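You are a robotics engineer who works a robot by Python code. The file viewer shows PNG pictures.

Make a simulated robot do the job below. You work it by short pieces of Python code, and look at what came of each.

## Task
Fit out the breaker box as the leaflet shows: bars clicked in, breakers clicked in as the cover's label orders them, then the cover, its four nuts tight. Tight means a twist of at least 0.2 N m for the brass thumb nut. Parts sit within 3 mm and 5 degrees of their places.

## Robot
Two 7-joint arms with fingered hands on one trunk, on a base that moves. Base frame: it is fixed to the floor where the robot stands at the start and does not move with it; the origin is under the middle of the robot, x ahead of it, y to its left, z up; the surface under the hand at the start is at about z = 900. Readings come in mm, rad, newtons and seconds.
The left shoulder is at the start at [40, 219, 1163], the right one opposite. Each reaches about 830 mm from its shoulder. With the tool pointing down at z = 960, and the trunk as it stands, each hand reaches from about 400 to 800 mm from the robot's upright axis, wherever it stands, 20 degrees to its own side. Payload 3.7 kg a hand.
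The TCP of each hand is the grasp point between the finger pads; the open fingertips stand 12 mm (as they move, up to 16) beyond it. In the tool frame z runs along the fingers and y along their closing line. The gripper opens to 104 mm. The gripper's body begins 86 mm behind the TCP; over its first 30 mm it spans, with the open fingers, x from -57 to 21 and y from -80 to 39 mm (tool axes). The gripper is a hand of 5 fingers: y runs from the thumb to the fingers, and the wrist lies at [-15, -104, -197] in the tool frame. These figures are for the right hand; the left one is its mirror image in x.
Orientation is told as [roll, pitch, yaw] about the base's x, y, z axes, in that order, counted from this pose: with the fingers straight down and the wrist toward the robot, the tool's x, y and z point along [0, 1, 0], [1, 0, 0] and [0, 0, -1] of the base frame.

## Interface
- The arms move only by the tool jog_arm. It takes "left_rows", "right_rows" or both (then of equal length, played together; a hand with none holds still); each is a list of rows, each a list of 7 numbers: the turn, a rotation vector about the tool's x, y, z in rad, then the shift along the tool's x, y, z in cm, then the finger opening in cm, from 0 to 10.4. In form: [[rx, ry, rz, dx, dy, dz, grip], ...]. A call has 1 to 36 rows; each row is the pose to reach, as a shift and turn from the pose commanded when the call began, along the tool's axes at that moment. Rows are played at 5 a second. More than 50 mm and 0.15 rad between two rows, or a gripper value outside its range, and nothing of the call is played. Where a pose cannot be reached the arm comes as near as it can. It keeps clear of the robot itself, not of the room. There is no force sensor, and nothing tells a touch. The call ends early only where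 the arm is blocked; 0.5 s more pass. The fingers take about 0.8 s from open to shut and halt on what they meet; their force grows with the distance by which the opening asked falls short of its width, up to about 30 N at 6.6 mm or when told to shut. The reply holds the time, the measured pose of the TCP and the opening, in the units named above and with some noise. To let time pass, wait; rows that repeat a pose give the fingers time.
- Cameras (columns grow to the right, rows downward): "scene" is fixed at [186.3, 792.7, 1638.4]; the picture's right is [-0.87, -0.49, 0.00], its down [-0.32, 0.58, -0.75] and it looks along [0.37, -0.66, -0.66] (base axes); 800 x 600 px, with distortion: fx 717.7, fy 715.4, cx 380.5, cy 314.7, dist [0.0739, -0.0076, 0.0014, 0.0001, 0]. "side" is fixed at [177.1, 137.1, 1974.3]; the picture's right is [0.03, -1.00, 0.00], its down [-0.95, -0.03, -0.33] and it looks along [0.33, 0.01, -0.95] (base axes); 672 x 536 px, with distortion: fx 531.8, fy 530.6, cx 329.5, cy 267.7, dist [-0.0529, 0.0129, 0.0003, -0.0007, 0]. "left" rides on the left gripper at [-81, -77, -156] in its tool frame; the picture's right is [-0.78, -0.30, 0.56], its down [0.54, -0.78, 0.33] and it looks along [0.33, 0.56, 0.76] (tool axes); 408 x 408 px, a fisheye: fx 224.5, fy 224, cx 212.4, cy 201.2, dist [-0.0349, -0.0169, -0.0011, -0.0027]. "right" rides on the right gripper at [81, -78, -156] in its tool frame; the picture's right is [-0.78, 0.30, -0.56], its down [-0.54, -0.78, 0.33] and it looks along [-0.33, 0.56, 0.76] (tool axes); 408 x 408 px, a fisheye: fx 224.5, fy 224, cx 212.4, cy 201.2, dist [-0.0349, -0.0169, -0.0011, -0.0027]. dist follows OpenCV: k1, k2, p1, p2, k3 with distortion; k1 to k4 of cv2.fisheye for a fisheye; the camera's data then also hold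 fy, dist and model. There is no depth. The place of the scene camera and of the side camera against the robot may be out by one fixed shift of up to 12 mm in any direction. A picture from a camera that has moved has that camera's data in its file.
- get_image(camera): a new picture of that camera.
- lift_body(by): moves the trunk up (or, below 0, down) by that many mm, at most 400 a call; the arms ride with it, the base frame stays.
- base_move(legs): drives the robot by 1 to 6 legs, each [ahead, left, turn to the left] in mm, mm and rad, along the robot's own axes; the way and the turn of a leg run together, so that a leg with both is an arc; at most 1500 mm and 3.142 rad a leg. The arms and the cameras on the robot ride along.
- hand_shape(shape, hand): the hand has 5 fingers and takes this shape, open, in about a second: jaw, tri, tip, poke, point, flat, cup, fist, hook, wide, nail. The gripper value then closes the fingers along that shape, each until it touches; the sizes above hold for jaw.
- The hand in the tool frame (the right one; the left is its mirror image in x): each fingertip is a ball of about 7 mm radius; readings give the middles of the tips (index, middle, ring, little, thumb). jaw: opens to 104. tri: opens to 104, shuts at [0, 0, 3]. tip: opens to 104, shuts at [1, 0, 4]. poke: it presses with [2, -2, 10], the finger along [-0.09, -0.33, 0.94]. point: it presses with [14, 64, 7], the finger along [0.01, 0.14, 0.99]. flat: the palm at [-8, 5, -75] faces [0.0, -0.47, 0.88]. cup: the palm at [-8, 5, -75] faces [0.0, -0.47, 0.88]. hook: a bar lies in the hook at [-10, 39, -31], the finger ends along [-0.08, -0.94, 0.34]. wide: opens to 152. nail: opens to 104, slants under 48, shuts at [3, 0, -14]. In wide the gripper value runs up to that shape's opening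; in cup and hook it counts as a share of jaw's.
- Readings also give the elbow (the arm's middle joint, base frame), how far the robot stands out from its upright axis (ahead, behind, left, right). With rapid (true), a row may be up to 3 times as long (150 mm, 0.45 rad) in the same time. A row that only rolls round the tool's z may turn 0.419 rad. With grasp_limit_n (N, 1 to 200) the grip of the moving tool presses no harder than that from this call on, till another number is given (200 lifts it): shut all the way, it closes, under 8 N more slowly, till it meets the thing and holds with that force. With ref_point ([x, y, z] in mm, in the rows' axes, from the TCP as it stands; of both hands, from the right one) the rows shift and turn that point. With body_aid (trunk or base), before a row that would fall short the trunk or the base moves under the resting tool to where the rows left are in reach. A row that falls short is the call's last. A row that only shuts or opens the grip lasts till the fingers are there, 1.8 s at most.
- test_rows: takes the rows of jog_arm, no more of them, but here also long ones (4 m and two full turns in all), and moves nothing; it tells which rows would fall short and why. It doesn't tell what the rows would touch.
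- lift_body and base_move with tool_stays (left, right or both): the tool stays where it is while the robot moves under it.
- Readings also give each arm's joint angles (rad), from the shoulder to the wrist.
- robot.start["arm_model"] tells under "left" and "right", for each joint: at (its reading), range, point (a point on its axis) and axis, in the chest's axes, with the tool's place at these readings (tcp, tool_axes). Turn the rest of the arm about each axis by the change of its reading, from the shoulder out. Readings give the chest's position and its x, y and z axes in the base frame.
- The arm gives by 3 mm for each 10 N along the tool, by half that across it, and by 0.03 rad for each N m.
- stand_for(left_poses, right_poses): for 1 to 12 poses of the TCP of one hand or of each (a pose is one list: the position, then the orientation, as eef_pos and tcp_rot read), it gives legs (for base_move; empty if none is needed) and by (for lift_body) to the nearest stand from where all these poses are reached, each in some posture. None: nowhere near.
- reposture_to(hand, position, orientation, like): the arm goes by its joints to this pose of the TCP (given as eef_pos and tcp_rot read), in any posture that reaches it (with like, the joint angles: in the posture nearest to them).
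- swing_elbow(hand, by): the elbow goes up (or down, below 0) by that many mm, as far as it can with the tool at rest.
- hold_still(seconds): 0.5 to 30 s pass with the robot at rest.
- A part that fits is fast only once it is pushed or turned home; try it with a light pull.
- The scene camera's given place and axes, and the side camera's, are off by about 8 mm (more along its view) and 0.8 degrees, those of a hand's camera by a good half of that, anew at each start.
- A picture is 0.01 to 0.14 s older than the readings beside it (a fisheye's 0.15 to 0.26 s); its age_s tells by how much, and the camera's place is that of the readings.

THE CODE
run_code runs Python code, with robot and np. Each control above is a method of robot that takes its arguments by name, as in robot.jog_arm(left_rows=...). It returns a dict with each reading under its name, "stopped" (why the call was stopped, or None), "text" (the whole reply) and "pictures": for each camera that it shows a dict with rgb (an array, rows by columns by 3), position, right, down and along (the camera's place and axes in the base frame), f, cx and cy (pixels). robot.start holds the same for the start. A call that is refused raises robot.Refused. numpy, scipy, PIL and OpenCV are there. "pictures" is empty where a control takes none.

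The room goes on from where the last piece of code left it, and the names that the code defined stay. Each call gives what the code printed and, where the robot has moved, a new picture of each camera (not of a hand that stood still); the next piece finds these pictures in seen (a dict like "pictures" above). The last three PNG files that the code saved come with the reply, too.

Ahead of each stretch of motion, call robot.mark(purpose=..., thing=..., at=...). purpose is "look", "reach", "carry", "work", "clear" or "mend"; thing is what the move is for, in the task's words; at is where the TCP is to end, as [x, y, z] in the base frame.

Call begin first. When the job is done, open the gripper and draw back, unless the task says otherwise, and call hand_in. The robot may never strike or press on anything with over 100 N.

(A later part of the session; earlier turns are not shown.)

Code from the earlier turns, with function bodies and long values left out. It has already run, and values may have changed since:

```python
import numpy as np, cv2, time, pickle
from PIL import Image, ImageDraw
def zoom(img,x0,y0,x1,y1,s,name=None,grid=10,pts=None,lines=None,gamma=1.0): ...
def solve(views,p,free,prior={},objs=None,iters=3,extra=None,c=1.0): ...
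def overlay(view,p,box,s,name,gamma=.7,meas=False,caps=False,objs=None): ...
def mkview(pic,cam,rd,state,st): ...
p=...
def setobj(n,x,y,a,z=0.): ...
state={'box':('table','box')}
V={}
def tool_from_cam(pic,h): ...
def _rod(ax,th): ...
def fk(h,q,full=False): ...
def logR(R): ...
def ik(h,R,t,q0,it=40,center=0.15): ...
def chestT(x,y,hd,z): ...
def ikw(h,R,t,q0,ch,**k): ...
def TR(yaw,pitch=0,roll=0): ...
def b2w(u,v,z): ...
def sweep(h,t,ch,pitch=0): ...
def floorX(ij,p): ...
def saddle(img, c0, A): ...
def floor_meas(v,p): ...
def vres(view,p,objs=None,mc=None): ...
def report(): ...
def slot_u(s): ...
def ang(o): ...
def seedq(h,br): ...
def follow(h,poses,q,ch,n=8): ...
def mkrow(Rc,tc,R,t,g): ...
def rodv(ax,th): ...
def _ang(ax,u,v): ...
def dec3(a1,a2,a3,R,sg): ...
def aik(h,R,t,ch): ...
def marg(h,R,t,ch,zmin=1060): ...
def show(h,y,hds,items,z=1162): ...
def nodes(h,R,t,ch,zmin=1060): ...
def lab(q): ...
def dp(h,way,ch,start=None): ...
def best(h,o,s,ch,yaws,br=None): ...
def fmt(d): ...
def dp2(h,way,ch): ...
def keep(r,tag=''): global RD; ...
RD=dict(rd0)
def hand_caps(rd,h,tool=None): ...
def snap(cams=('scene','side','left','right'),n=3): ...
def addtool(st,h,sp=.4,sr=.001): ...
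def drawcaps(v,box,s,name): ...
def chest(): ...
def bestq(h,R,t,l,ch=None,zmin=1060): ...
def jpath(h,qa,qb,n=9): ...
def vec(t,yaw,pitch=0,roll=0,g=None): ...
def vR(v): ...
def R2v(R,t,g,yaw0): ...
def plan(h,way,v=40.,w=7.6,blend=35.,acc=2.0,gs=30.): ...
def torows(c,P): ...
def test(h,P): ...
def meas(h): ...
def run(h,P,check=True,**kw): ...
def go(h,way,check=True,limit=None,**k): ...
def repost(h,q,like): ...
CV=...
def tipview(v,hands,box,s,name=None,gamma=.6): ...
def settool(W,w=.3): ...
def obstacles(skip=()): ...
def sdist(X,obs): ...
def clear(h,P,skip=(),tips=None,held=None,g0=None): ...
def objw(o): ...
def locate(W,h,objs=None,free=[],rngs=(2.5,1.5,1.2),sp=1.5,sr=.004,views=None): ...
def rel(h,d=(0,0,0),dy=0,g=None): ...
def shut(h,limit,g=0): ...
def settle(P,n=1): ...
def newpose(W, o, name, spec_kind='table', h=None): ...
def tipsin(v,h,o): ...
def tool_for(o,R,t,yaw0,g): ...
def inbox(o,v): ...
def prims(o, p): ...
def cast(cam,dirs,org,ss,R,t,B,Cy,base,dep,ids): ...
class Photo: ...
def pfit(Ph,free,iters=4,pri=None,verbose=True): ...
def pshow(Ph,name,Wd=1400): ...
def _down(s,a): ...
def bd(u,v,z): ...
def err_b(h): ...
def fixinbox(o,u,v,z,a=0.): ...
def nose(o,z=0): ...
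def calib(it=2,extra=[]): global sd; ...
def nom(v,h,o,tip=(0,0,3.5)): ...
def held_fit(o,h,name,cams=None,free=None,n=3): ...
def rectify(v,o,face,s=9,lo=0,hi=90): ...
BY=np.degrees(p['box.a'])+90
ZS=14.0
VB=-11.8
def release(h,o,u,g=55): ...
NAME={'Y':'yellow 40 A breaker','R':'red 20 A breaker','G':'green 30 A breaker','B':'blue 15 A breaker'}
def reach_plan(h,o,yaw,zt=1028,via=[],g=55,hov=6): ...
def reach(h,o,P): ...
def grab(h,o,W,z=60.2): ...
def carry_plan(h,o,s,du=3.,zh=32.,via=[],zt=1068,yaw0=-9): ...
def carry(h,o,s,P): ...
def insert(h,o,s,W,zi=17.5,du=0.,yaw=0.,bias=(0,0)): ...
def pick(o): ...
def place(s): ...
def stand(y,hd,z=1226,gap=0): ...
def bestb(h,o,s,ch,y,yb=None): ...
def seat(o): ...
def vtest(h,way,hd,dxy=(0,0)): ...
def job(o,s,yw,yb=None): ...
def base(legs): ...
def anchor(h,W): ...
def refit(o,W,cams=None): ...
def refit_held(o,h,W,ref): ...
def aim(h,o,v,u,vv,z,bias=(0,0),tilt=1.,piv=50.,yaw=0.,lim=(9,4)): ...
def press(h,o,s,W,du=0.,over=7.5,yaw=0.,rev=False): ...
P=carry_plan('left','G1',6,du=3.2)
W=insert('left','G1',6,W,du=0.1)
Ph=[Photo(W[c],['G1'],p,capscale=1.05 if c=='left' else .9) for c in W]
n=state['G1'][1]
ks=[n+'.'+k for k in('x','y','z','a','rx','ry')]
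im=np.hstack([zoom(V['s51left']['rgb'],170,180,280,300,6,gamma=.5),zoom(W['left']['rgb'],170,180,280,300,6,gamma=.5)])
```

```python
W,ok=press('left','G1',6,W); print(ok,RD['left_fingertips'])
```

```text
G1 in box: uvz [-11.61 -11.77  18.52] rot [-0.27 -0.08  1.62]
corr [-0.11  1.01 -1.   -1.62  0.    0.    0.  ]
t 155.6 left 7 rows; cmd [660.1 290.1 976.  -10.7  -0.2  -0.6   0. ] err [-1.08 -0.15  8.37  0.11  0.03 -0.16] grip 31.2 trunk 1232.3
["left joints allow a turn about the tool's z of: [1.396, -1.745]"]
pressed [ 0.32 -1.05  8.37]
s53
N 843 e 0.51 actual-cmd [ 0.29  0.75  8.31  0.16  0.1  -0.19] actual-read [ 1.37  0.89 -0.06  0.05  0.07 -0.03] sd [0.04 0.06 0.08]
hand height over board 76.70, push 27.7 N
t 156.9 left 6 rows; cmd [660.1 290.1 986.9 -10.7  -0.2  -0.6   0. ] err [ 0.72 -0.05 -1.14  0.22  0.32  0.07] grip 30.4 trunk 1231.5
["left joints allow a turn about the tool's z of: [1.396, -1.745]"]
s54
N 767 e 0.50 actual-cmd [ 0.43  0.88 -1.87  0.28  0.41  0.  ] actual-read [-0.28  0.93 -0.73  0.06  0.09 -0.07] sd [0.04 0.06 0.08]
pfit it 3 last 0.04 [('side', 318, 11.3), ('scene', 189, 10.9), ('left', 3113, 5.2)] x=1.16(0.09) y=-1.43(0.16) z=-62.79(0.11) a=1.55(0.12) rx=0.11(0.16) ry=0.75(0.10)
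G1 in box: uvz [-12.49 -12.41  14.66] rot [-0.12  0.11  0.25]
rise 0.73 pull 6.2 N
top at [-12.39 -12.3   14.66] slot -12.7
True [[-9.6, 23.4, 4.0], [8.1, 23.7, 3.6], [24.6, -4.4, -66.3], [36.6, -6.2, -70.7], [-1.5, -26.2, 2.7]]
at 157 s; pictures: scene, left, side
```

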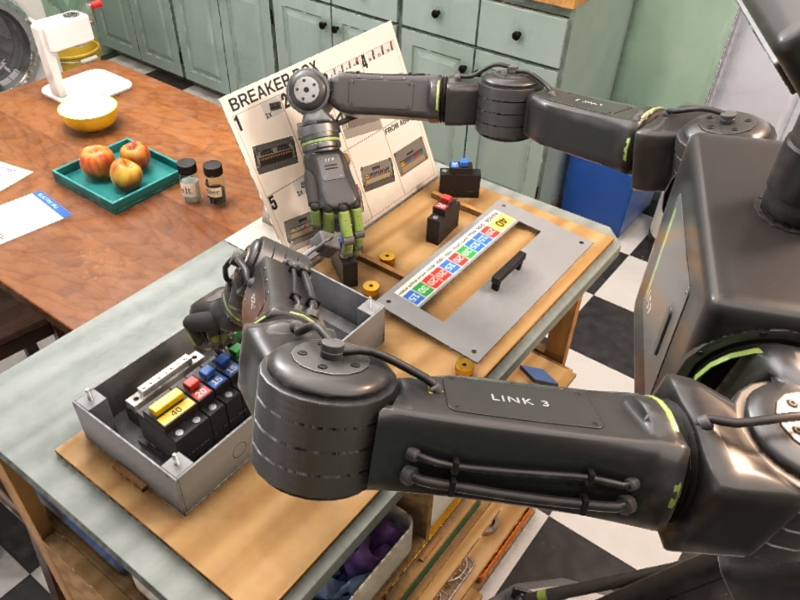

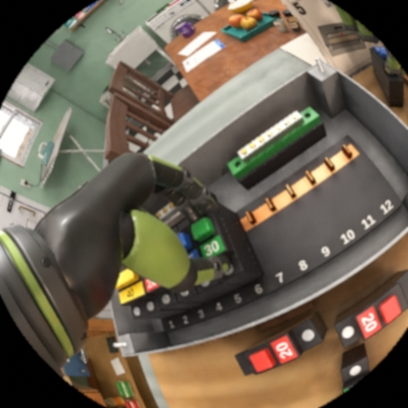

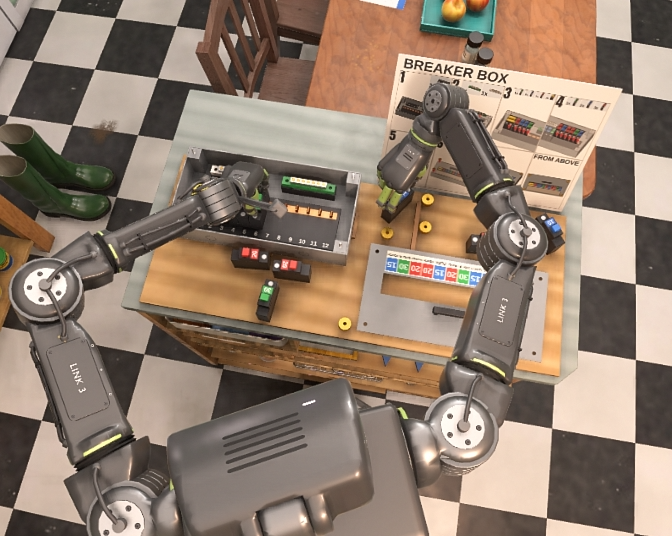

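```python
def dry(h,o,s,nxt,yaw,**k):
    st_b=state[o]; cvb=CV[h].copy(); CV[h]=rel(h,(0,0,-1),g=55); fixinbox(o,slot_u(s),VB,ZS)
    P=reach_plan(h,nxt,yaw,**k); clear(h,P); print(test(h,P)); print(len(P),P[[0,3,6,-3,-1]].round(1)); CV[h]=cvb; state[o]=st_b
dry('left','G1',6,'R3',ang('R3'))
```

```text
clear(15 rows): idx3-R3 7.9@13, mid3-R3 8.3@13, thumb3-R3 9.1@13, idx3-G1 10.4@0, mid3-G1 11.4@0, thumb3-G1 11.7@0
every row is in reach
15 [[ 660.1  290.1  997.8  -11.5   -0.1   -0.5   55. ]
 [ 629.3  273.2 1027.1  -32.4    0.     0.    55. ]
 [ 589.4  251.3 1025.9  -56.7    0.     0.    55. ]
 [ 522.4  214.4  984.8  -97.4    0.     0.    55. ]
 [ 522.4  214.4  976.9  -97.4    0.     0.    55. ]]
at 157 s; pictures: scene, side
```

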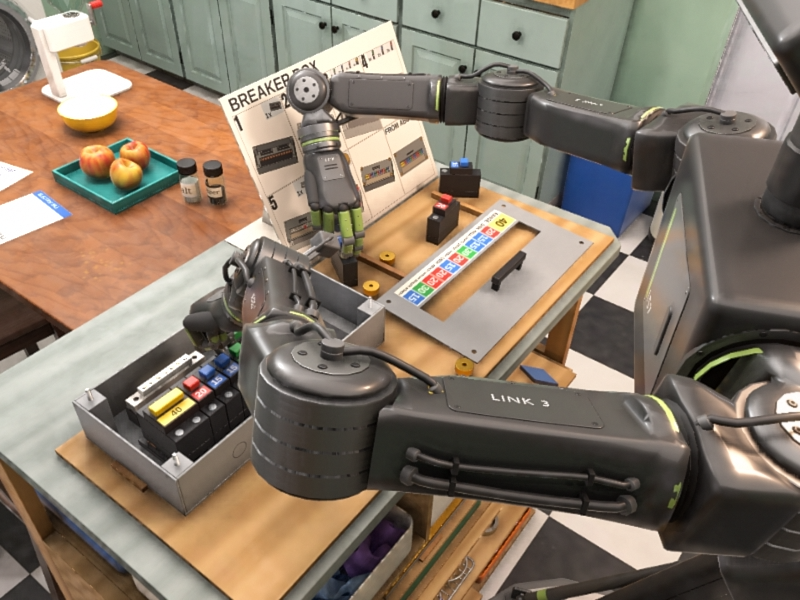

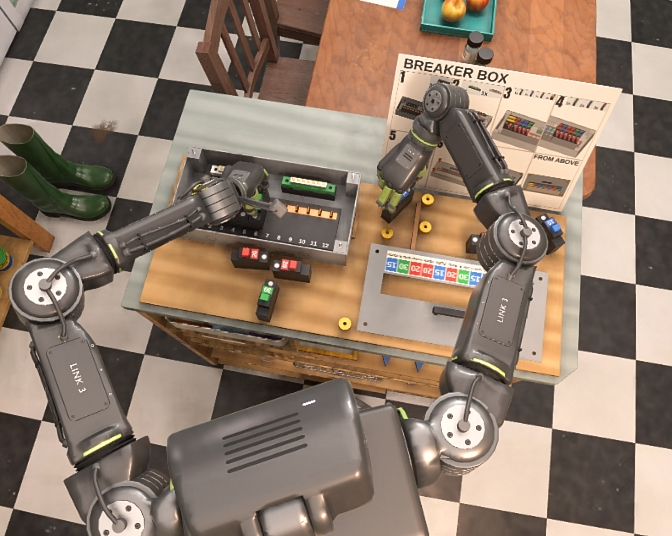

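```python
def fetch(h,o,yaw,s,du=3.2,**k):
    P=reach_plan(h,o,yaw,**k); W=reach(h,o,P)
    overlay(W[h],p,(70,100,340,340),4,'a.png')
    x,dy,Rb=nom(W[h],h,o); assert np.abs(x[:2]).max()<4 and abs(dy)<3 and 62<x[2]<72
    ok=grab(h,o,W); print(ok)
    P=carry_plan(h,o,s,du=du); clear(h,P,held=o); print(test(h,P)); return W,P
release('left','G1',slot_u(6)); seat('G1')
W,P=fetch('left','R3',ang('R3'),7)
refit('G1',W,('scene','side'));
```

```text
t 158.2 left 1 rows; cmd [660.1 290.1 985.9 -10.7  -0.2  -0.6  55. ] err [-0.28  0.15  1.66  0.17 -0.02  0.02] grip 55.7 trunk 1231.6
["left joints allow a turn about the tool's z of: [1.396, -1.745]"]
t 161.5 left 15 rows; cmd [522.4 214.4 976.9 -97.4   0.    0.   55. ] err [-1.8  -0.24  0.75 -0.04 -0.06  0.11] grip 55.2 trunk 1232.7
["left joints allow a turn about the tool's z of: [2.269, -3.491]"]
[[-9.1, 34.5, 3.4], [9.0, 35.1, 3.7], [25.4, -6.9, -56.4], [36.3, -8.8, -62.2], [-0.1, -36.1, 3.1]] [1.489, 0.337, -1.637, 1.52, 1.997, -1.03, -0.923] [357.9, 540.4, 1207.9]
s55
N 682 e 0.48 actual-cmd [-0.57  0.29  0.48 -0.04  0.04  0.06] actual-read [ 1.23  0.53 -0.27 -0.    0.1  -0.05] sd [0.06 0.05 0.09]
nominal (array([ 0.59, -0.01, 66.28]), np.float64(-0.0419310475846961))
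t 162.4 left 3 rows; cmd [523.  214.1 970.9 -97.4   0.    0.   55. ] err [ 0.14 -0.15 -0.36  0.04 -0.06  0.11] grip 55.2 trunk 1232.7
["left joints allow a turn about the tool's z of: [2.269, -3.491]"]
t 163.9 left 1 rows; cmd [523.  214.1 970.9 -97.4   0.    0.    0. ] err [ 0.14  0.05 -0.26  0.04 -0.06  0.06] grip 32.8 trunk 1232.7
["left joints allow a turn about the tool's z of: [2.269, -3.491]"]
[[-8.0, 24.1, 4.2], [9.3, 24.4, 4.6], [24.6, -6.3, -61.5], [36.6, -7.4, -66.5], [0.1, -25.2, 3.3]]
tip span 49.45
True
clear(19 rows): HELD-G1 4.1@17, mid3-G1 8.2@17, HELD-board 8.6@0, HELD-box 10.4@17, HELD-R2 13.1@1, thumb3-G1 13.8@17
every row is in reach
pfit it 4 last 0.03 [('scene', 315, 10.9), ('side', 353, 7.4)] x=-12.07(0.20) y=-11.70(0.20) z=14.56(0.17) a=0.73(0.30) rx=0.33(0.20) ry=-0.09(0.19)
at 164 s; pictures: scene, left, side, a.png
```

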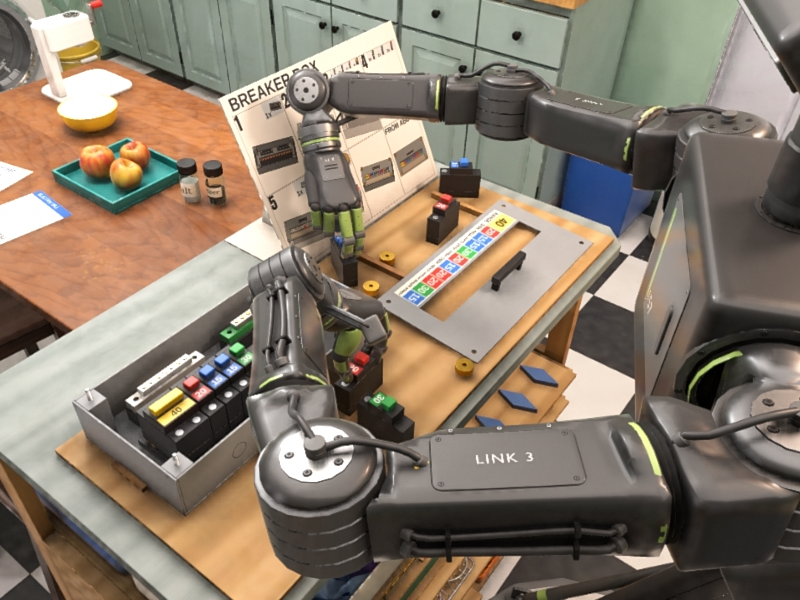

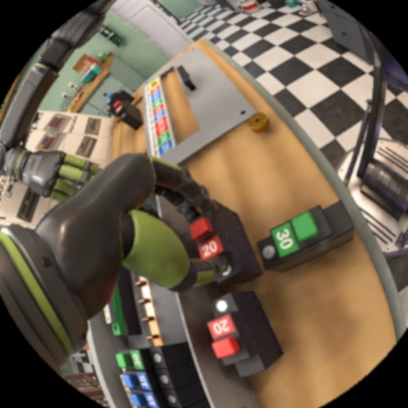

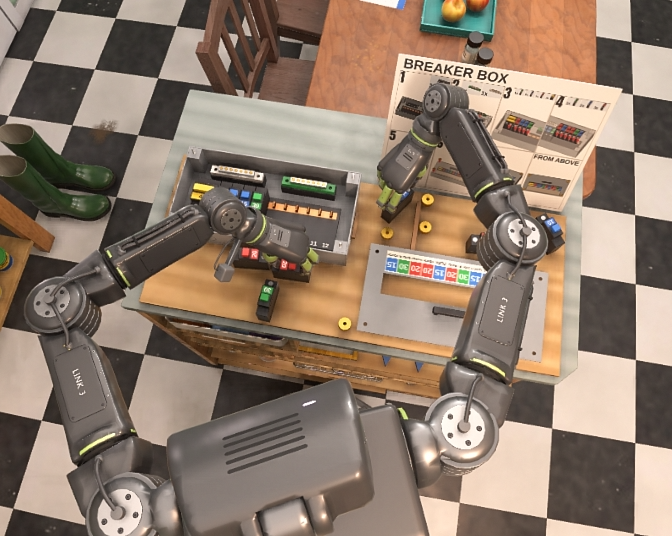

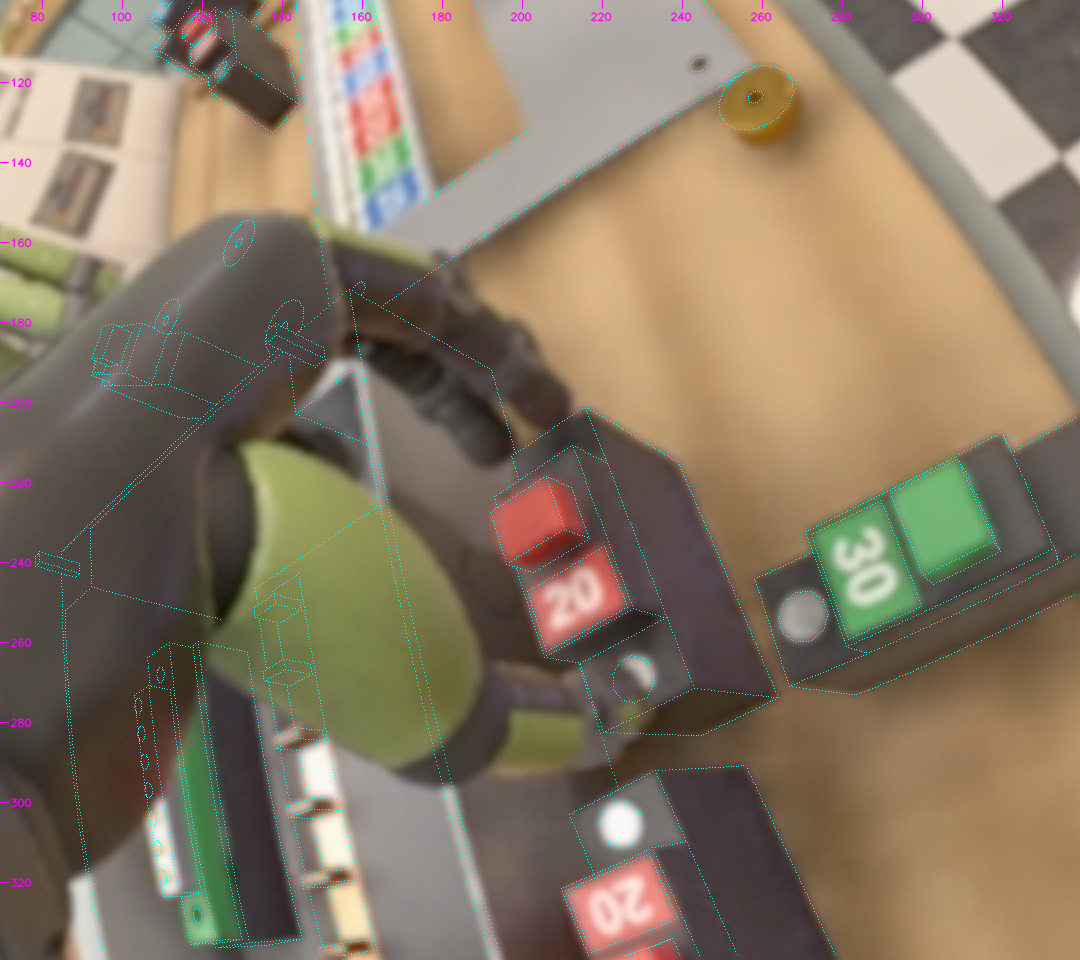

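```python
refit('G1',W,('scene','side','left'))
W=carry('left','R3',7,P); print(slot_u(7))
```

```text
pfit it 4 last 0.03 [('scene', 316, 11.1), ('side', 355, 9.2), ('left', 2208, 6.2)] x=-12.62(0.10) y=-10.90(0.07) z=14.07(0.09) a=0.08(0.11) rx=1.21(0.10) ry=0.30(0.11)
t 167.9 left 19 rows; cmd [ 654.9  261.3 1003.3   -9.1    0.     0.     0. ] err [-0.09  1.16 -0.45 -0.04 -0.17  0.06] grip 31.6 trunk 1230.8
["left joints allow a turn about the tool's z of: [1.571, -1.745]"]
[[-7.5, 24.7, 4.4], [9.3, 24.4, 4.6], [25.7, -5.3, -65.2], [36.9, -4.8, -69.7], [0.1, -25.2, 3.3]] [1.836, 0.199, -2.046, 1.492, 1.255, -0.791, 1.126] [369.3, 499.1, 1306.9]
s56
N 604 e 0.50 actual-cmd [ 0.4   1.9   1.04 -0.04 -0.01 -0.11] actual-read [ 0.48  0.73  1.49 -0.01  0.16 -0.17] sd [0.07 0.08 0.09]
pfit it 5 last 0.03 [('scene', 555, 10.6), ('side', 278, 9.6), ('left', 3174, 5.6)] x=-1.59(0.09) y=-0.97(0.11) z=-63.02(0.11) a=0.96(0.11) rx=0.16(0.11) ry=1.75(0.10)
R3 in box: uvz [ 12.5  -12.46  33.72] rot [0.16 1.64 0.92]
12.7
at 168 s; pictures: scene, left, side, a.png
```

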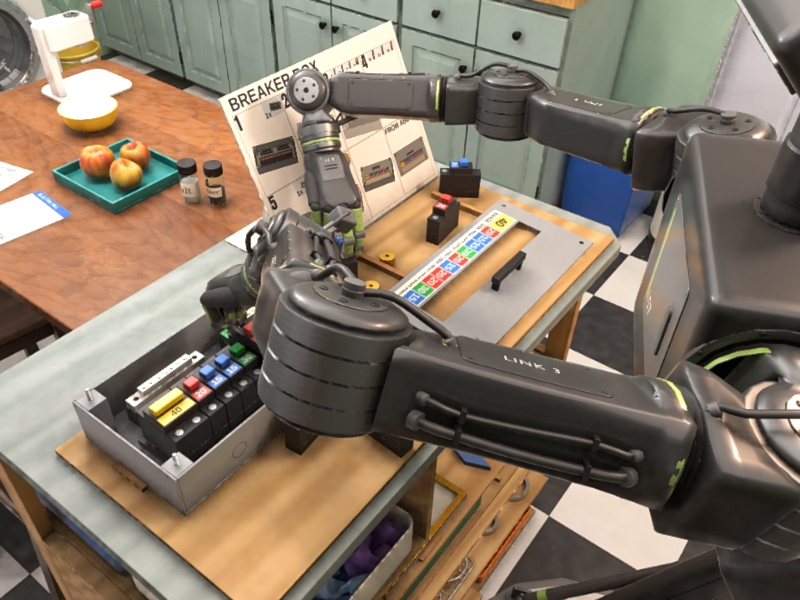

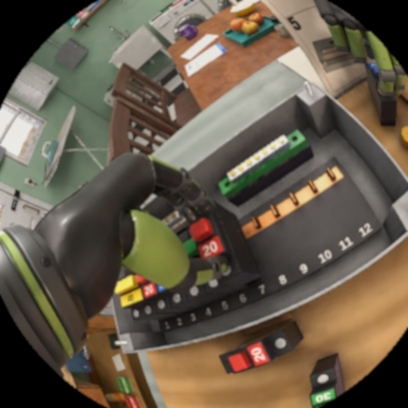

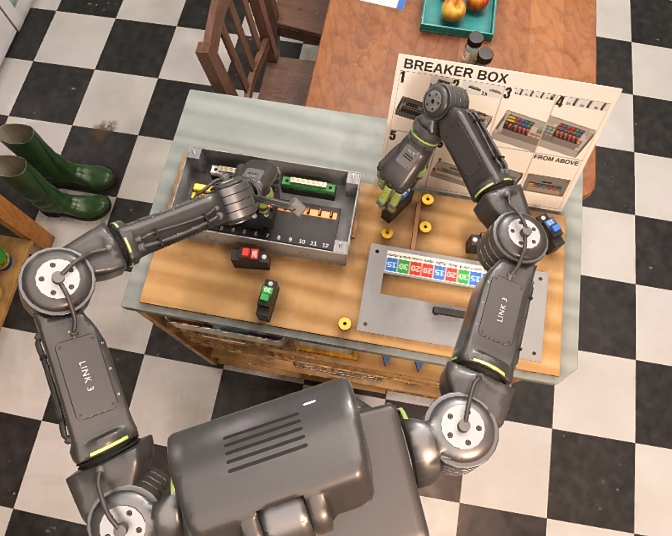

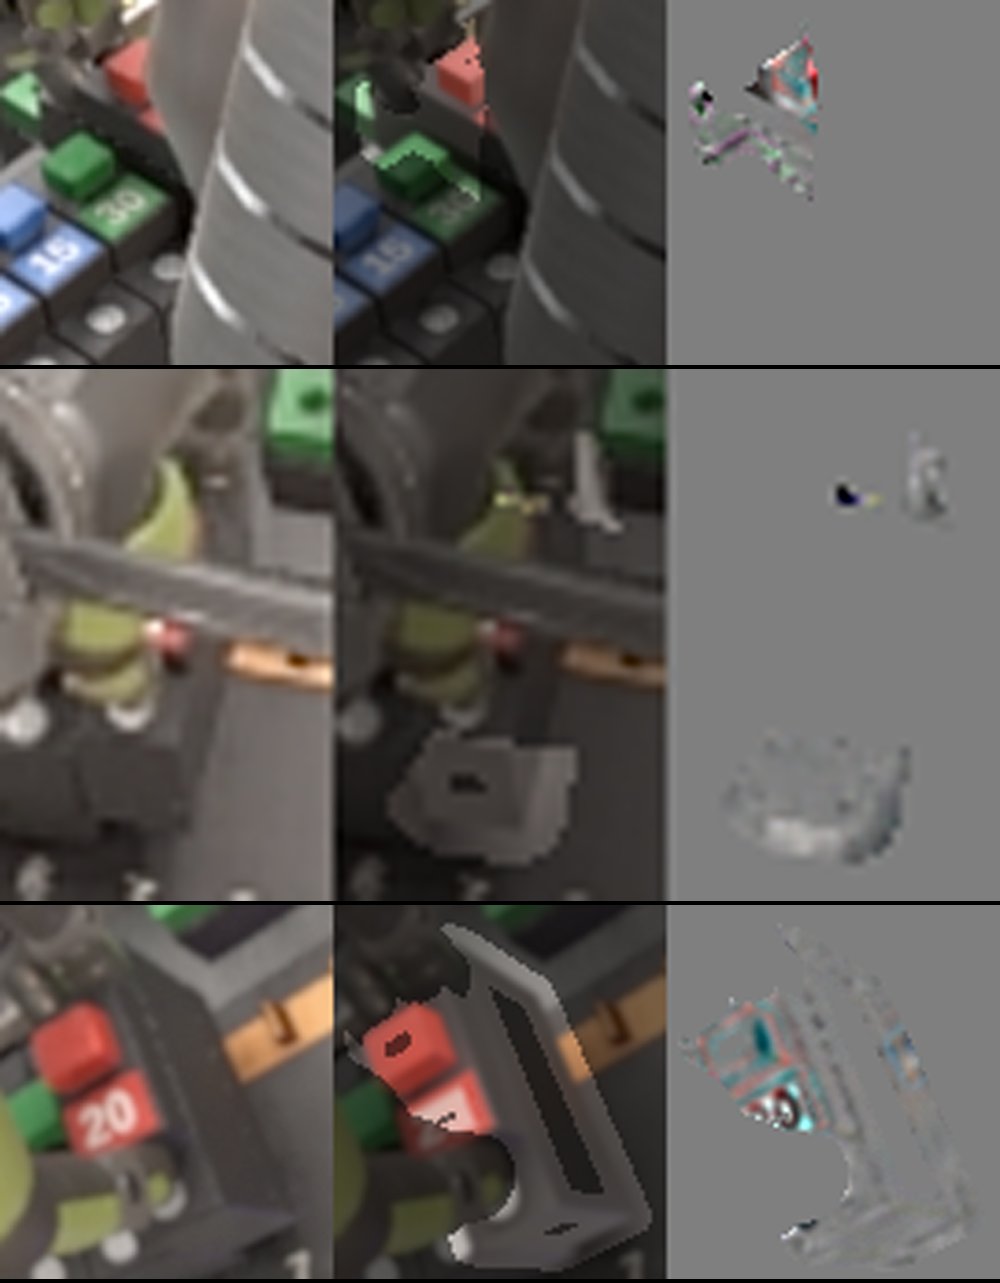

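```python
p.update({'G1F.x':-12.4,'G1F.y':-12.,'G1F.z':14.25,'G1F.rx':0.003,'G1F.ry':0.002,'G1F.a':.004})
W=insert('left','R3',7,W,du=0.3); print(RD['left_fingertips'])
```

```text
corr [ 0.97  1.13 -5.15 -0.92  0.14 -1.65  0.  ]
t 169.4 left 7 rows; cmd [655.9 262.5 987.2 -10.    0.1  -1.6   0. ] err [-0.06  0.94  1.6   0.03 -0.02  0.1 ] grip 31.6 trunk 1231.1
["left joints allow a turn about the tool's z of: [1.571, -1.745]"]
[-0.92 -0.21  1.6 ]
s57
N 671 e 0.51 actual-cmd [ 0.44  1.22  0.93  0.04  0.06 -0.  ] actual-read [ 0.51  0.28 -0.67  0.01  0.08 -0.1 ] sd [0.05 0.07 0.08]
pfit it 6 last 0.03 [('side', 301, 11.0), ('scene', 184, 10.7), ('left', 3120, 5.5)] x=-2.22(0.10) y=-1.05(0.18) z=-63.03(0.12) a=0.77(0.15) rx=0.08(0.17) ry=2.35(0.10)
R3 in box: uvz [ 12.93 -11.82  17.42] rot [-0.14  0.71 -0.11]
[[-7.5, 24.7, 4.4], [9.3, 24.4, 4.6], [25.7, -5.3, -65.2], [36.9, -4.8, -69.7], [0.1, -25.2, 3.3]]
at 169 s; pictures: scene, left, side
```

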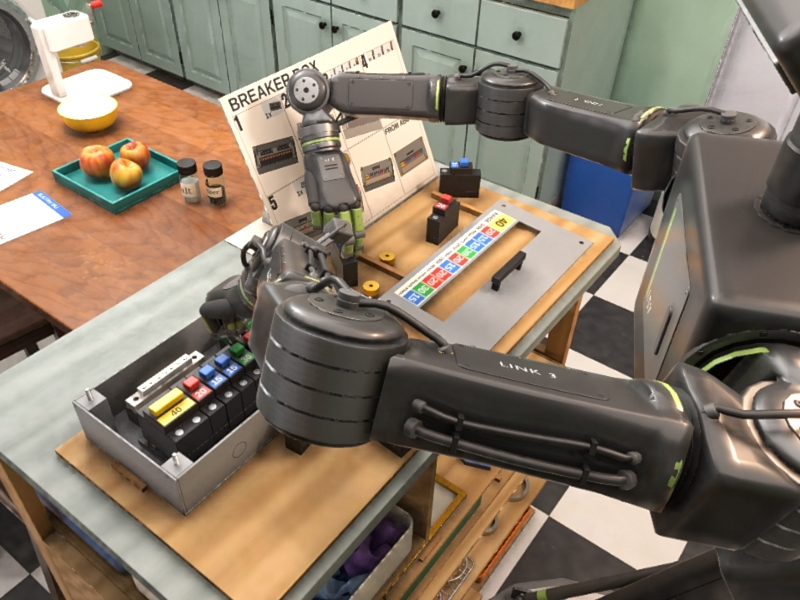

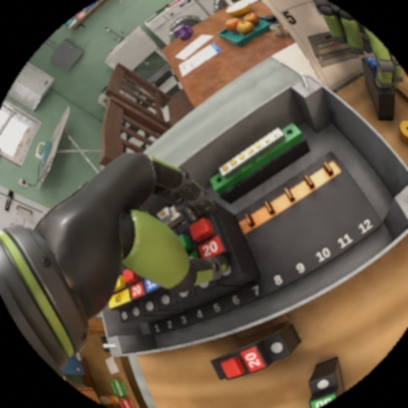

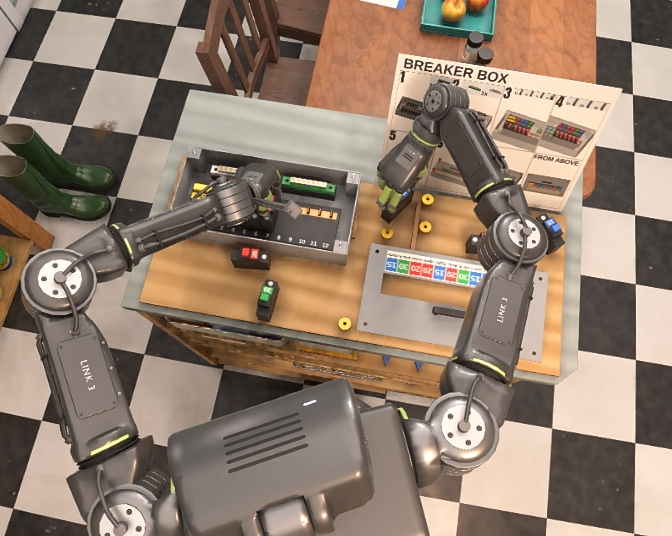

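```python
W,ok=press('left','R3',7,W,du=.2); print(ok,RD['left_fingertips'])
dry('left','R3',7,'R2',ang('R2'))
```

```text
R3 in box: uvz [ 12.93 -11.82  17.42] rot [-0.14  0.71 -0.11]
corr [ 0.01  0.72 -1.    0.11  0.    0.    0.  ]
t 170.8 left 6 rows; cmd [655.9 263.2 976.3  -9.9   0.1  -1.6   0. ] err [ 0.53  1.22  8.92  0.08 -0.25 -0.07] grip 31.4 trunk 1232.0
["left joints allow a turn about the tool's z of: [1.571, -1.745]"]
pressed [-1.29  0.33  8.92]
s58
N 690 e 0.51 actual-cmd [ 0.96  1.48  8.08  0.01 -0.26 -0.12] actual-read [ 0.43  0.27 -0.84 -0.07 -0.01 -0.04] sd [0.04 0.07 0.08]
hand height over board 76.72, push 26.9 N
t 172.1 left 6 rows; cmd [655.9 263.2 987.   -9.9   0.1  -1.6   0. ] err [ 0.63  0.82 -0.46  0.08  0.03  0.04] grip 31.1 trunk 1231.1
["left joints allow a turn about the tool's z of: [1.571, -1.745]"]
s59
N 683 e 0.49 actual-cmd [ 1.19  2.05 -1.78  0.12  0.2   0.06] actual-read [ 0.56  1.23 -1.32  0.04  0.17  0.02] sd [0.05 0.07 0.08]
pfit it 6 last 0.05 [('side', 316, 9.0), ('scene', 85, 6.9), ('left', 3151, 5.9)] x=-0.80(0.12) y=-1.18(0.18) z=-63.66(0.18) a=0.75(0.15) rx=0.68(0.13) ry=1.50(0.11)
R3 in box: uvz [ 12.66 -11.64  13.88] rot [ 0.32 -0.08  0.08]
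rise 0.82 pull 5.9 N
top at [ 12.58 -11.95  13.88] slot 12.7
True [[-8.6, 22.9, 4.2], [7.8, 24.2, 4.2], [25.7, -5.3, -65.2], [36.9, -4.8, -69.7], [-0.8, -26.9, 2.9]]
clear(16 rows): idx3-R2 7.1@14, mid3-R2 8.3@14, thumb3-R2 8.9@14, idx3-R3 10.0@0, mid3-R3 11.0@0, thumb3-R3 11.9@0
every row is in reach
16 [[ 655.9  263.2  997.9   -9.     0.1   -1.2   55. ]
 [ 633.4  271.  1027.2   12.3    0.    -0.    55. ]
 [ 604.7  281.1 1026.1   36.8    0.     0.    55. ]
 [ 546.4  301.4  984.9   86.5    0.     0.    55. ]
 [ 546.4  301.4  976.9   86.5    0.     0.    55. ]]
at 172 s; pictures: scene, side
```

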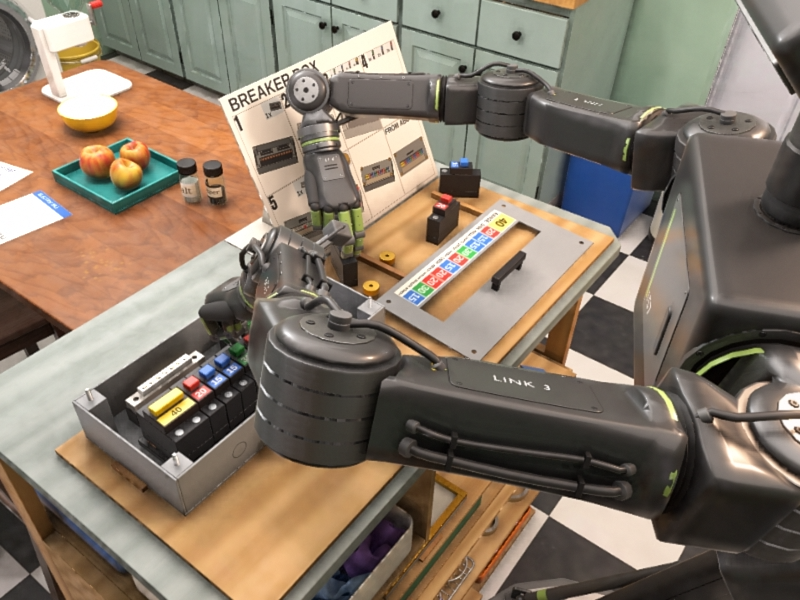

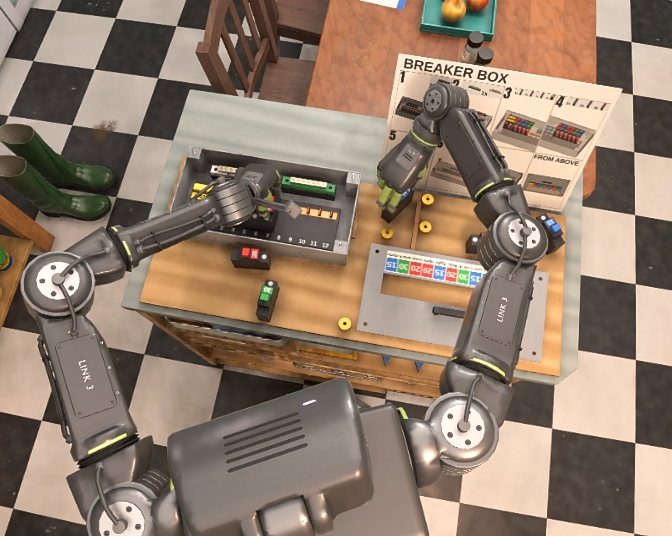

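```python
def seg(a,b,n): return [a+(b-a)*s for s in np.linspace(0,1,n+1)[1:]]
def sl(s,z,yaw=None): return vec(b2w(slot_u(s),VB,z),BY if yaw is None else yaw,0,0,55)
def gp(o,yaw,z): t=nose(o); return vec([t[0],t[1],z],yaw,0,0,55)
c=CV['right'].copy()
for o,yaw,s in(('R2',ang('R2'),9),('G2',ang('G2'),11),('R4',ang('R4'),10),('B4',ang('B4'),12),('B4',ang('B4')+360,12)):
    rows=seg(c,sl(8,160),7)+[sl(8,77),sl(8,120)]+seg(sl(8,120),gp(o,yaw,1028),9)+[gp(o,yaw,970),gp(o,yaw,1068)]+seg(gp(o,yaw,1068),sl(s,165),9)+[sl(s,72)]
    print(o,round(yaw),len(rows),test('right',np.array(rows)))
ch=(np.array(RD['chest axes']).T,np.array(RD['chest position']))
for o in('R2','G2','R4','B4'):
    for h in('left','right'):
        q=gp(o,ang(o),970); q2=gp(o,ang(o),1068); print(o,h,marg(h,vR(q),q[:3],ch).round(2),marg(h,vR(q2),q2[:3],ch).round(2))
```

```text
R2 86 30 right hand would fall short: row 8, 9, 10, 13, 14, 15, 16, 17, 18, 19, 20, 21, 22, 23, 24, 25, 26, 27, 28, 29 (row 8: the arm would meet the other arm; short by 68.0 mm and 0.0 rad; another posture of the arm reaches the last pose; with body_aid the robot looks for a place from which the rows are in reach)
G2 167 30 right hand would fall short: row 8, 9, 10, 18, 19, 20, 21, 22, 23, 24, 25, 26, 27, 28, 29, 30 (row 8: the arm would meet the other arm; short by 68.0 mm and 0.0 rad; another posture of the arm reaches the last pose; with body_aid the robot looks for a place from which the rows are in reach)
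R4 -94 30 right hand would fall short: row 8, 9 (row 8: the arm would meet the other arm; short by 68.0 mm and 0.0 rad; another posture of the arm reaches the last pose; with body_aid the robot looks for a place from which the rows are in reach)
B4 -153 30 right hand would fall short: row 8, 9 (row 8: the arm would meet the other arm; short by 68.0 mm and 0.0 rad; another posture of the arm reaches the last pose; with body_aid the robot looks for a place from which the rows are in reach)
B4 207 30 right hand would fall short: row 8, 9, 17, 18, 19, 20, 21, 22 (row 8: the arm would meet the other arm; short by 68.0 mm and 0.0 rad; another posture of the arm reaches the last pose; with body_aid the robot looks for a place from which the rows are in reach)
R2 left [0.31 0.34] [0.34 0.34]
R2 right [0.84 0.19] [0.82 0.26]
G2 left [0.38 0.38] [0.3  0.33]
G2 right [0.63 0.66] [0.51 0.63]
R4 left [-1. -1.] [-1. -1.]
R4 right [0.3 0.3] [0.35 0.35]
B4 left [-1. -1.] [-1. -1.]
B4 right [0.48 0.54] [0.37 0.47]
at 172 s; pictures: scene, side
```

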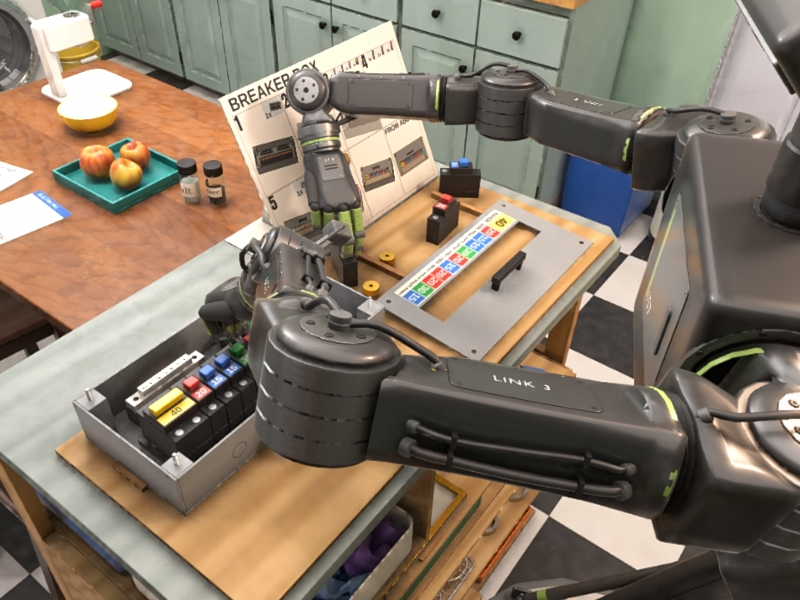

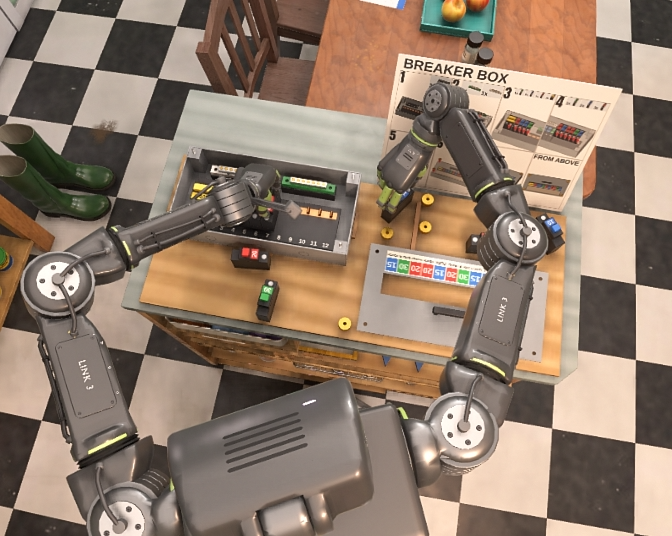

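```python
release('left','R3',slot_u(7)); seat('R3')
c=CV['left']; park=vec([440,515,1060],3.,0,0,55)
robot.mark(purpose='clear',thing=NAME['R'],at=[440.,515.,1060.])
P=plan('left',[vec([c[0],c[1],1035],c[3],0,0),park],blend=24); clear('left',P); run('left',P)
W=snap(('scene','side','right')); settool(W); a=locate(W,'right'); print(nom(W['right'],'right','B1')[:2])
for o in('G1','R3'): refit(o,W,('scene','side'))
overlay(W['scene'],p,(130,300,320,470),5,'a.png')
```

```text
t 172.8 left 1 rows; cmd [655.9 263.2 986.   -9.9   0.1  -1.6  55. ] err [ 1.63  0.42  2.64 -0.15 -0.25  0.04] grip 42.2 trunk 1232.7
["left joints allow a turn about the tool's z of: [1.571, -1.745]"]
clear(12 rows): mid3-R3 9.5@0, idx3-R3 10.1@0, thumb3-R3 10.8@0
t 176.3 left 12 rows; cmd [ 440.  515. 1060.    3.    0.    0.   55.] err [-1.6  -1.5   0.2  -0.08 -0.06 -0.23] grip 54.9 trunk 1230.5
["left joints allow a turn about the tool's z of: [3.665, -2.094]"]
s60
N 579 e 0.54 actual-cmd [ 0.41 -0.42  0.54  0.06  0.11  0.15] actual-read [ 2.35  0.63  0.39  0.08 -0.   -0.02] sd [0.06 0.11 0.17]
(array([-0.86,  0.5 , 70.04]), np.float64(0.06420787354416588))
pfit it 5 last 0.04 [('scene', 1785, 12.5), ('side', 933, 9.8)] x=-13.07(0.15) y=-11.44(0.10) z=14.36(0.07) a=-0.04(0.10) rx=0.47(0.10) ry=0.53(0.14)
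pfit it 6 last 0.01 [('scene', 1739, 11.9), ('side', 1071, 9.0)] x=12.66(0.08) y=-11.31(0.10) z=14.27(0.07) a=-0.19(0.09) rx=0.50(0.09) ry=0.23(0.09)
at 176 s; pictures: scene, left, side, a.png
```

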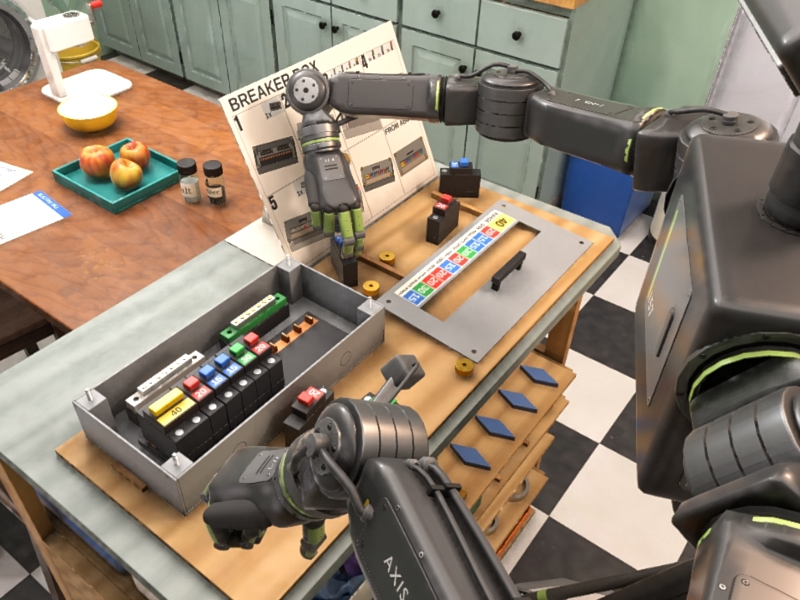

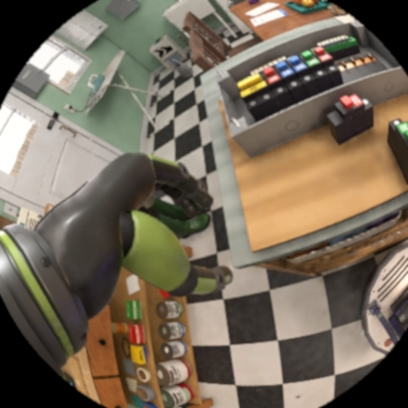

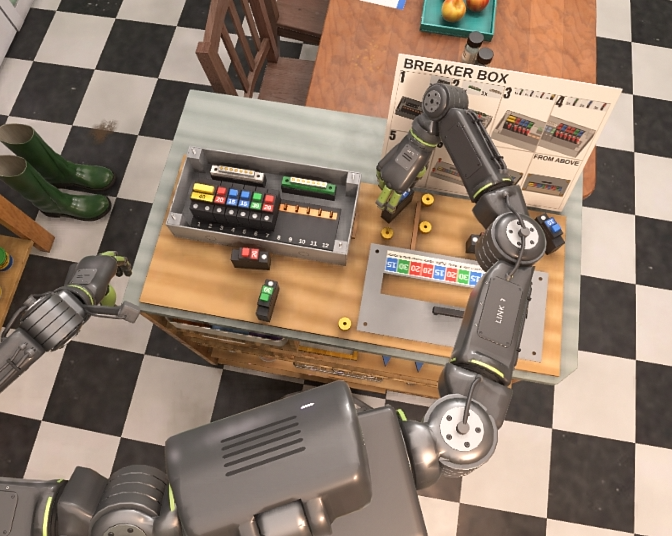

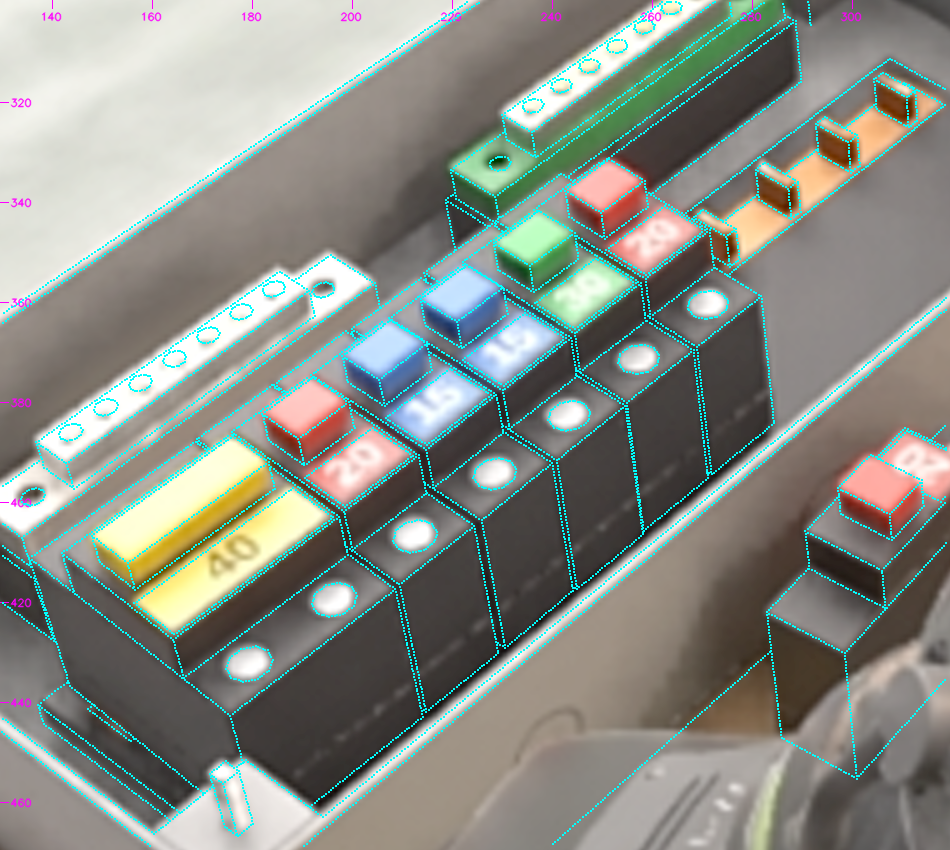

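```python
robot.mark(purpose='reach',thing=NAME['B'],at=[float(x) for x in (nose('B1')+[0,0,3.5]).round()])
ok=grab('right','B1',W); print(ok)
P=carry_plan('right','B1',8,du=3.4); clear('right',P,held='B1'); print(test('right',P)); print(P[[0,3,6,10,-3,-1]].round(1))
```

```text
t 177.4 right 4 rows; cmd [681.   -7.  970.8 137.5   0.    0.   55. ] err [ 0.56 -1.59 -0.3   0.05  0.11  0.17] grip 55.0 trunk 1230.5
["right joints allow a turn about the tool's z of: [4.712, -1.047]"]
t 178.9 right 1 rows; cmd [681.   -7.  970.8 137.5   0.    0.    0. ] err [ 0.66 -1.89 -0.5   0.05  0.23  0.17] grip 32.9 trunk 1230.4
["right joints allow a turn about the tool's z of: [4.712, -1.047]"]
[[9.0, 24.3, 4.3], [-8.8, 23.7, 3.4], [-24.3, -7.0, -61.4], [-35.6, -7.8, -66.5], [-0.3, -25.9, 3.3]]
tip span 49.9
True
clear(26 rows): HELD-R3 4.8@24, idx3-R3 8.4@24, HELD-board 8.7@0, HELD-box 9.9@24
every row is in reach
[[ 681.    -7.   980.1  137.3    0.     0.     0. ]
 [ 680.4   -1.9 1063.3  132.5    0.     0.     0. ]
 [ 675.2   37.7 1069.1  108.7    0.     0.     0. ]
 [ 668.2   90.7 1070.4   77.     0.     0.     0. ]
 [ 649.6  235.9 1009.2   -9.1    0.     0.     0. ]
 [ 649.6  236.1 1003.    -9.1    0.     0.     0. ]]
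at 179 s; pictures: scene, right, side
```

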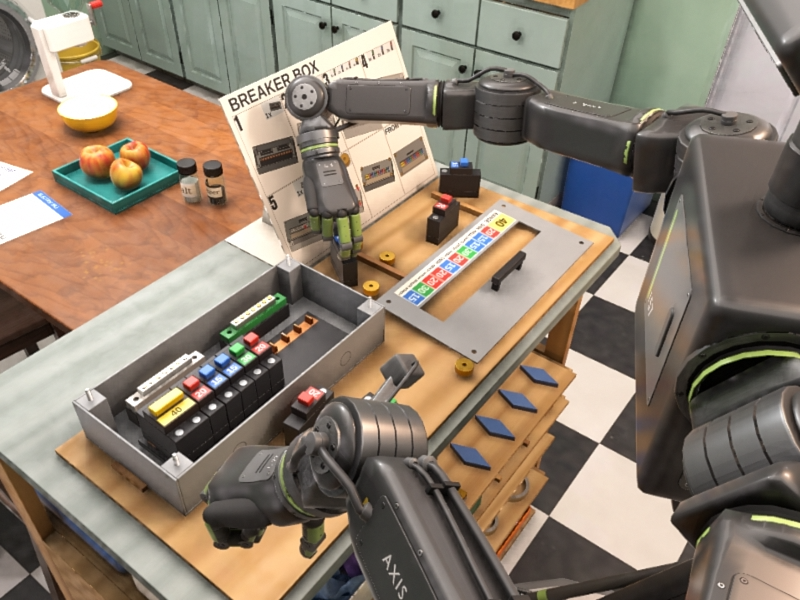

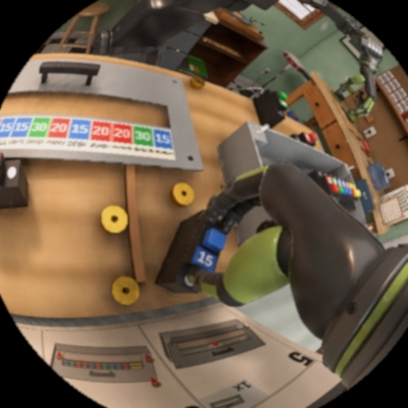

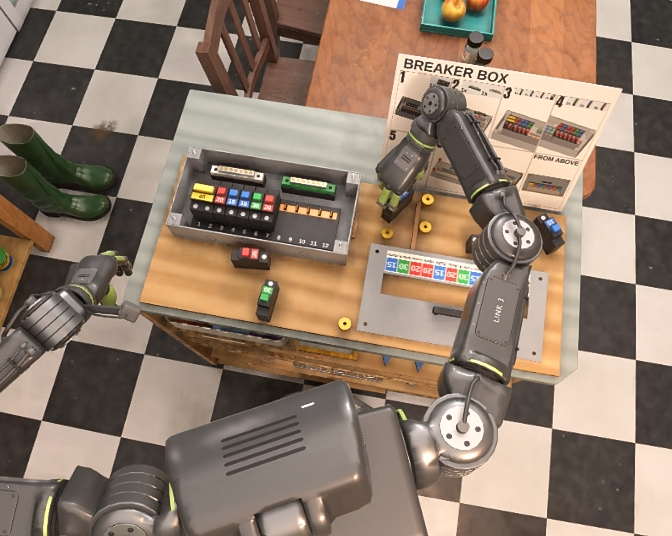

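```python
def bring(h,o,s,P,du=.1):
    W=carry(h,o,s,P); x,e=inbox(o,W[h]); print('slot',slot_u(s))
    assert abs(x[0]-slot_u(s))<6 and abs(x[1]-VB)<4 and np.abs(e).max()<3 and 29<x[2]<36
    W=insert(h,o,s,W,du=du); print(RD[h+'_fingertips']); overlay(W[h],p,(100,130,320,330),4.5,'b.png'); return W
W=bring('right','B1',8,P)
```

```text
t 184.9 right 26 rows; cmd [ 649.6  236.1 1003.    -9.1    0.     0.     0. ] err [ 0.75 -0.76  0.05 -0.09  0.06  0.11] grip 0.2 trunk 1233.6
["right joints allow a turn about the tool's z of: [1.571, -2.793]"]
[[7.8, 4.4, 3.0], [-10.4, -5.3, -2.6], [-25.4, -5.7, -64.5], [-37.0, -6.3, -71.4], [0.6, 8.1, -0.8]] [1.569, 0.351, -1.669, 1.621, 0.923, -1.553, 1.716] [506.8, -54.0, 1233.1]
s61
N 768 e 0.54 actual-cmd [-1.11  0.53  0.35  0.05  0.1   0.05] actual-read [-1.86  1.29  0.29  0.15  0.04 -0.07] sd [0.06 0.06 0.09]
pfit it 6 last 0.20 [('scene', 1736, 23.5), ('side', 0, 0.0), ('right', 3081, 19.7)] x=0.08(0.11) y=0.10(0.12) z=-63.94(0.13) a=-1.35(0.18) rx=-0.87(0.14) ry=0.27(0.11)
B1 in box: uvz [ 41.36 -13.96  31.81] rot [-0.97  0.32 -1.3 ]
B1 in box: uvz [ 41.36 -13.96  31.81] rot [-0.97  0.32 -1.3 ]
slot 38.099999999999994
corr [ 1.64  3.33 -3.3   1.3  -0.96 -0.34  0.  ]
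t 186.6 right 7 rows; cmd [651.3 239.4 988.7  -7.8  -1.   -0.3   0. ] err [-1.29 -0.69  0.05 -0.14  0.28  0.06] grip 0.2 trunk 1231.6
["right joints allow a turn about the tool's z of: [1.571, -2.793]"]
[ 0.88 -1.16  0.05]
s62
N 862 e 0.57 actual-cmd [-0.85 -0.88  1.29 -0.01  0.1  -0.05] actual-read [ 0.44 -0.19  1.24  0.13 -0.17 -0.11] sd [0.05 0.05 0.07]
pfit it 6 last 0.41 [('side', 0, 0.0), ('scene', 1310, 28.4), ('right', 2363, 10.5)] x=0.09(0.17) y=0.35(0.21) z=-63.61(0.30) a=-4.76(0.26) rx=-2.17(0.14) ry=1.27(0.12)
B1 in box: uvz [ 39.65 -11.07  18.8 ] rot [-1.29  0.95 -3.47]
[[8.2, 2.8, 2.7], [-10.4, -5.3, -2.6], [-25.4, -5.7, -64.5], [-37.0, -6.3, -71.4], [0.6, 8.1, -0.8]]
at 187 s; pictures: scene, right, side, a.png, b.png
```

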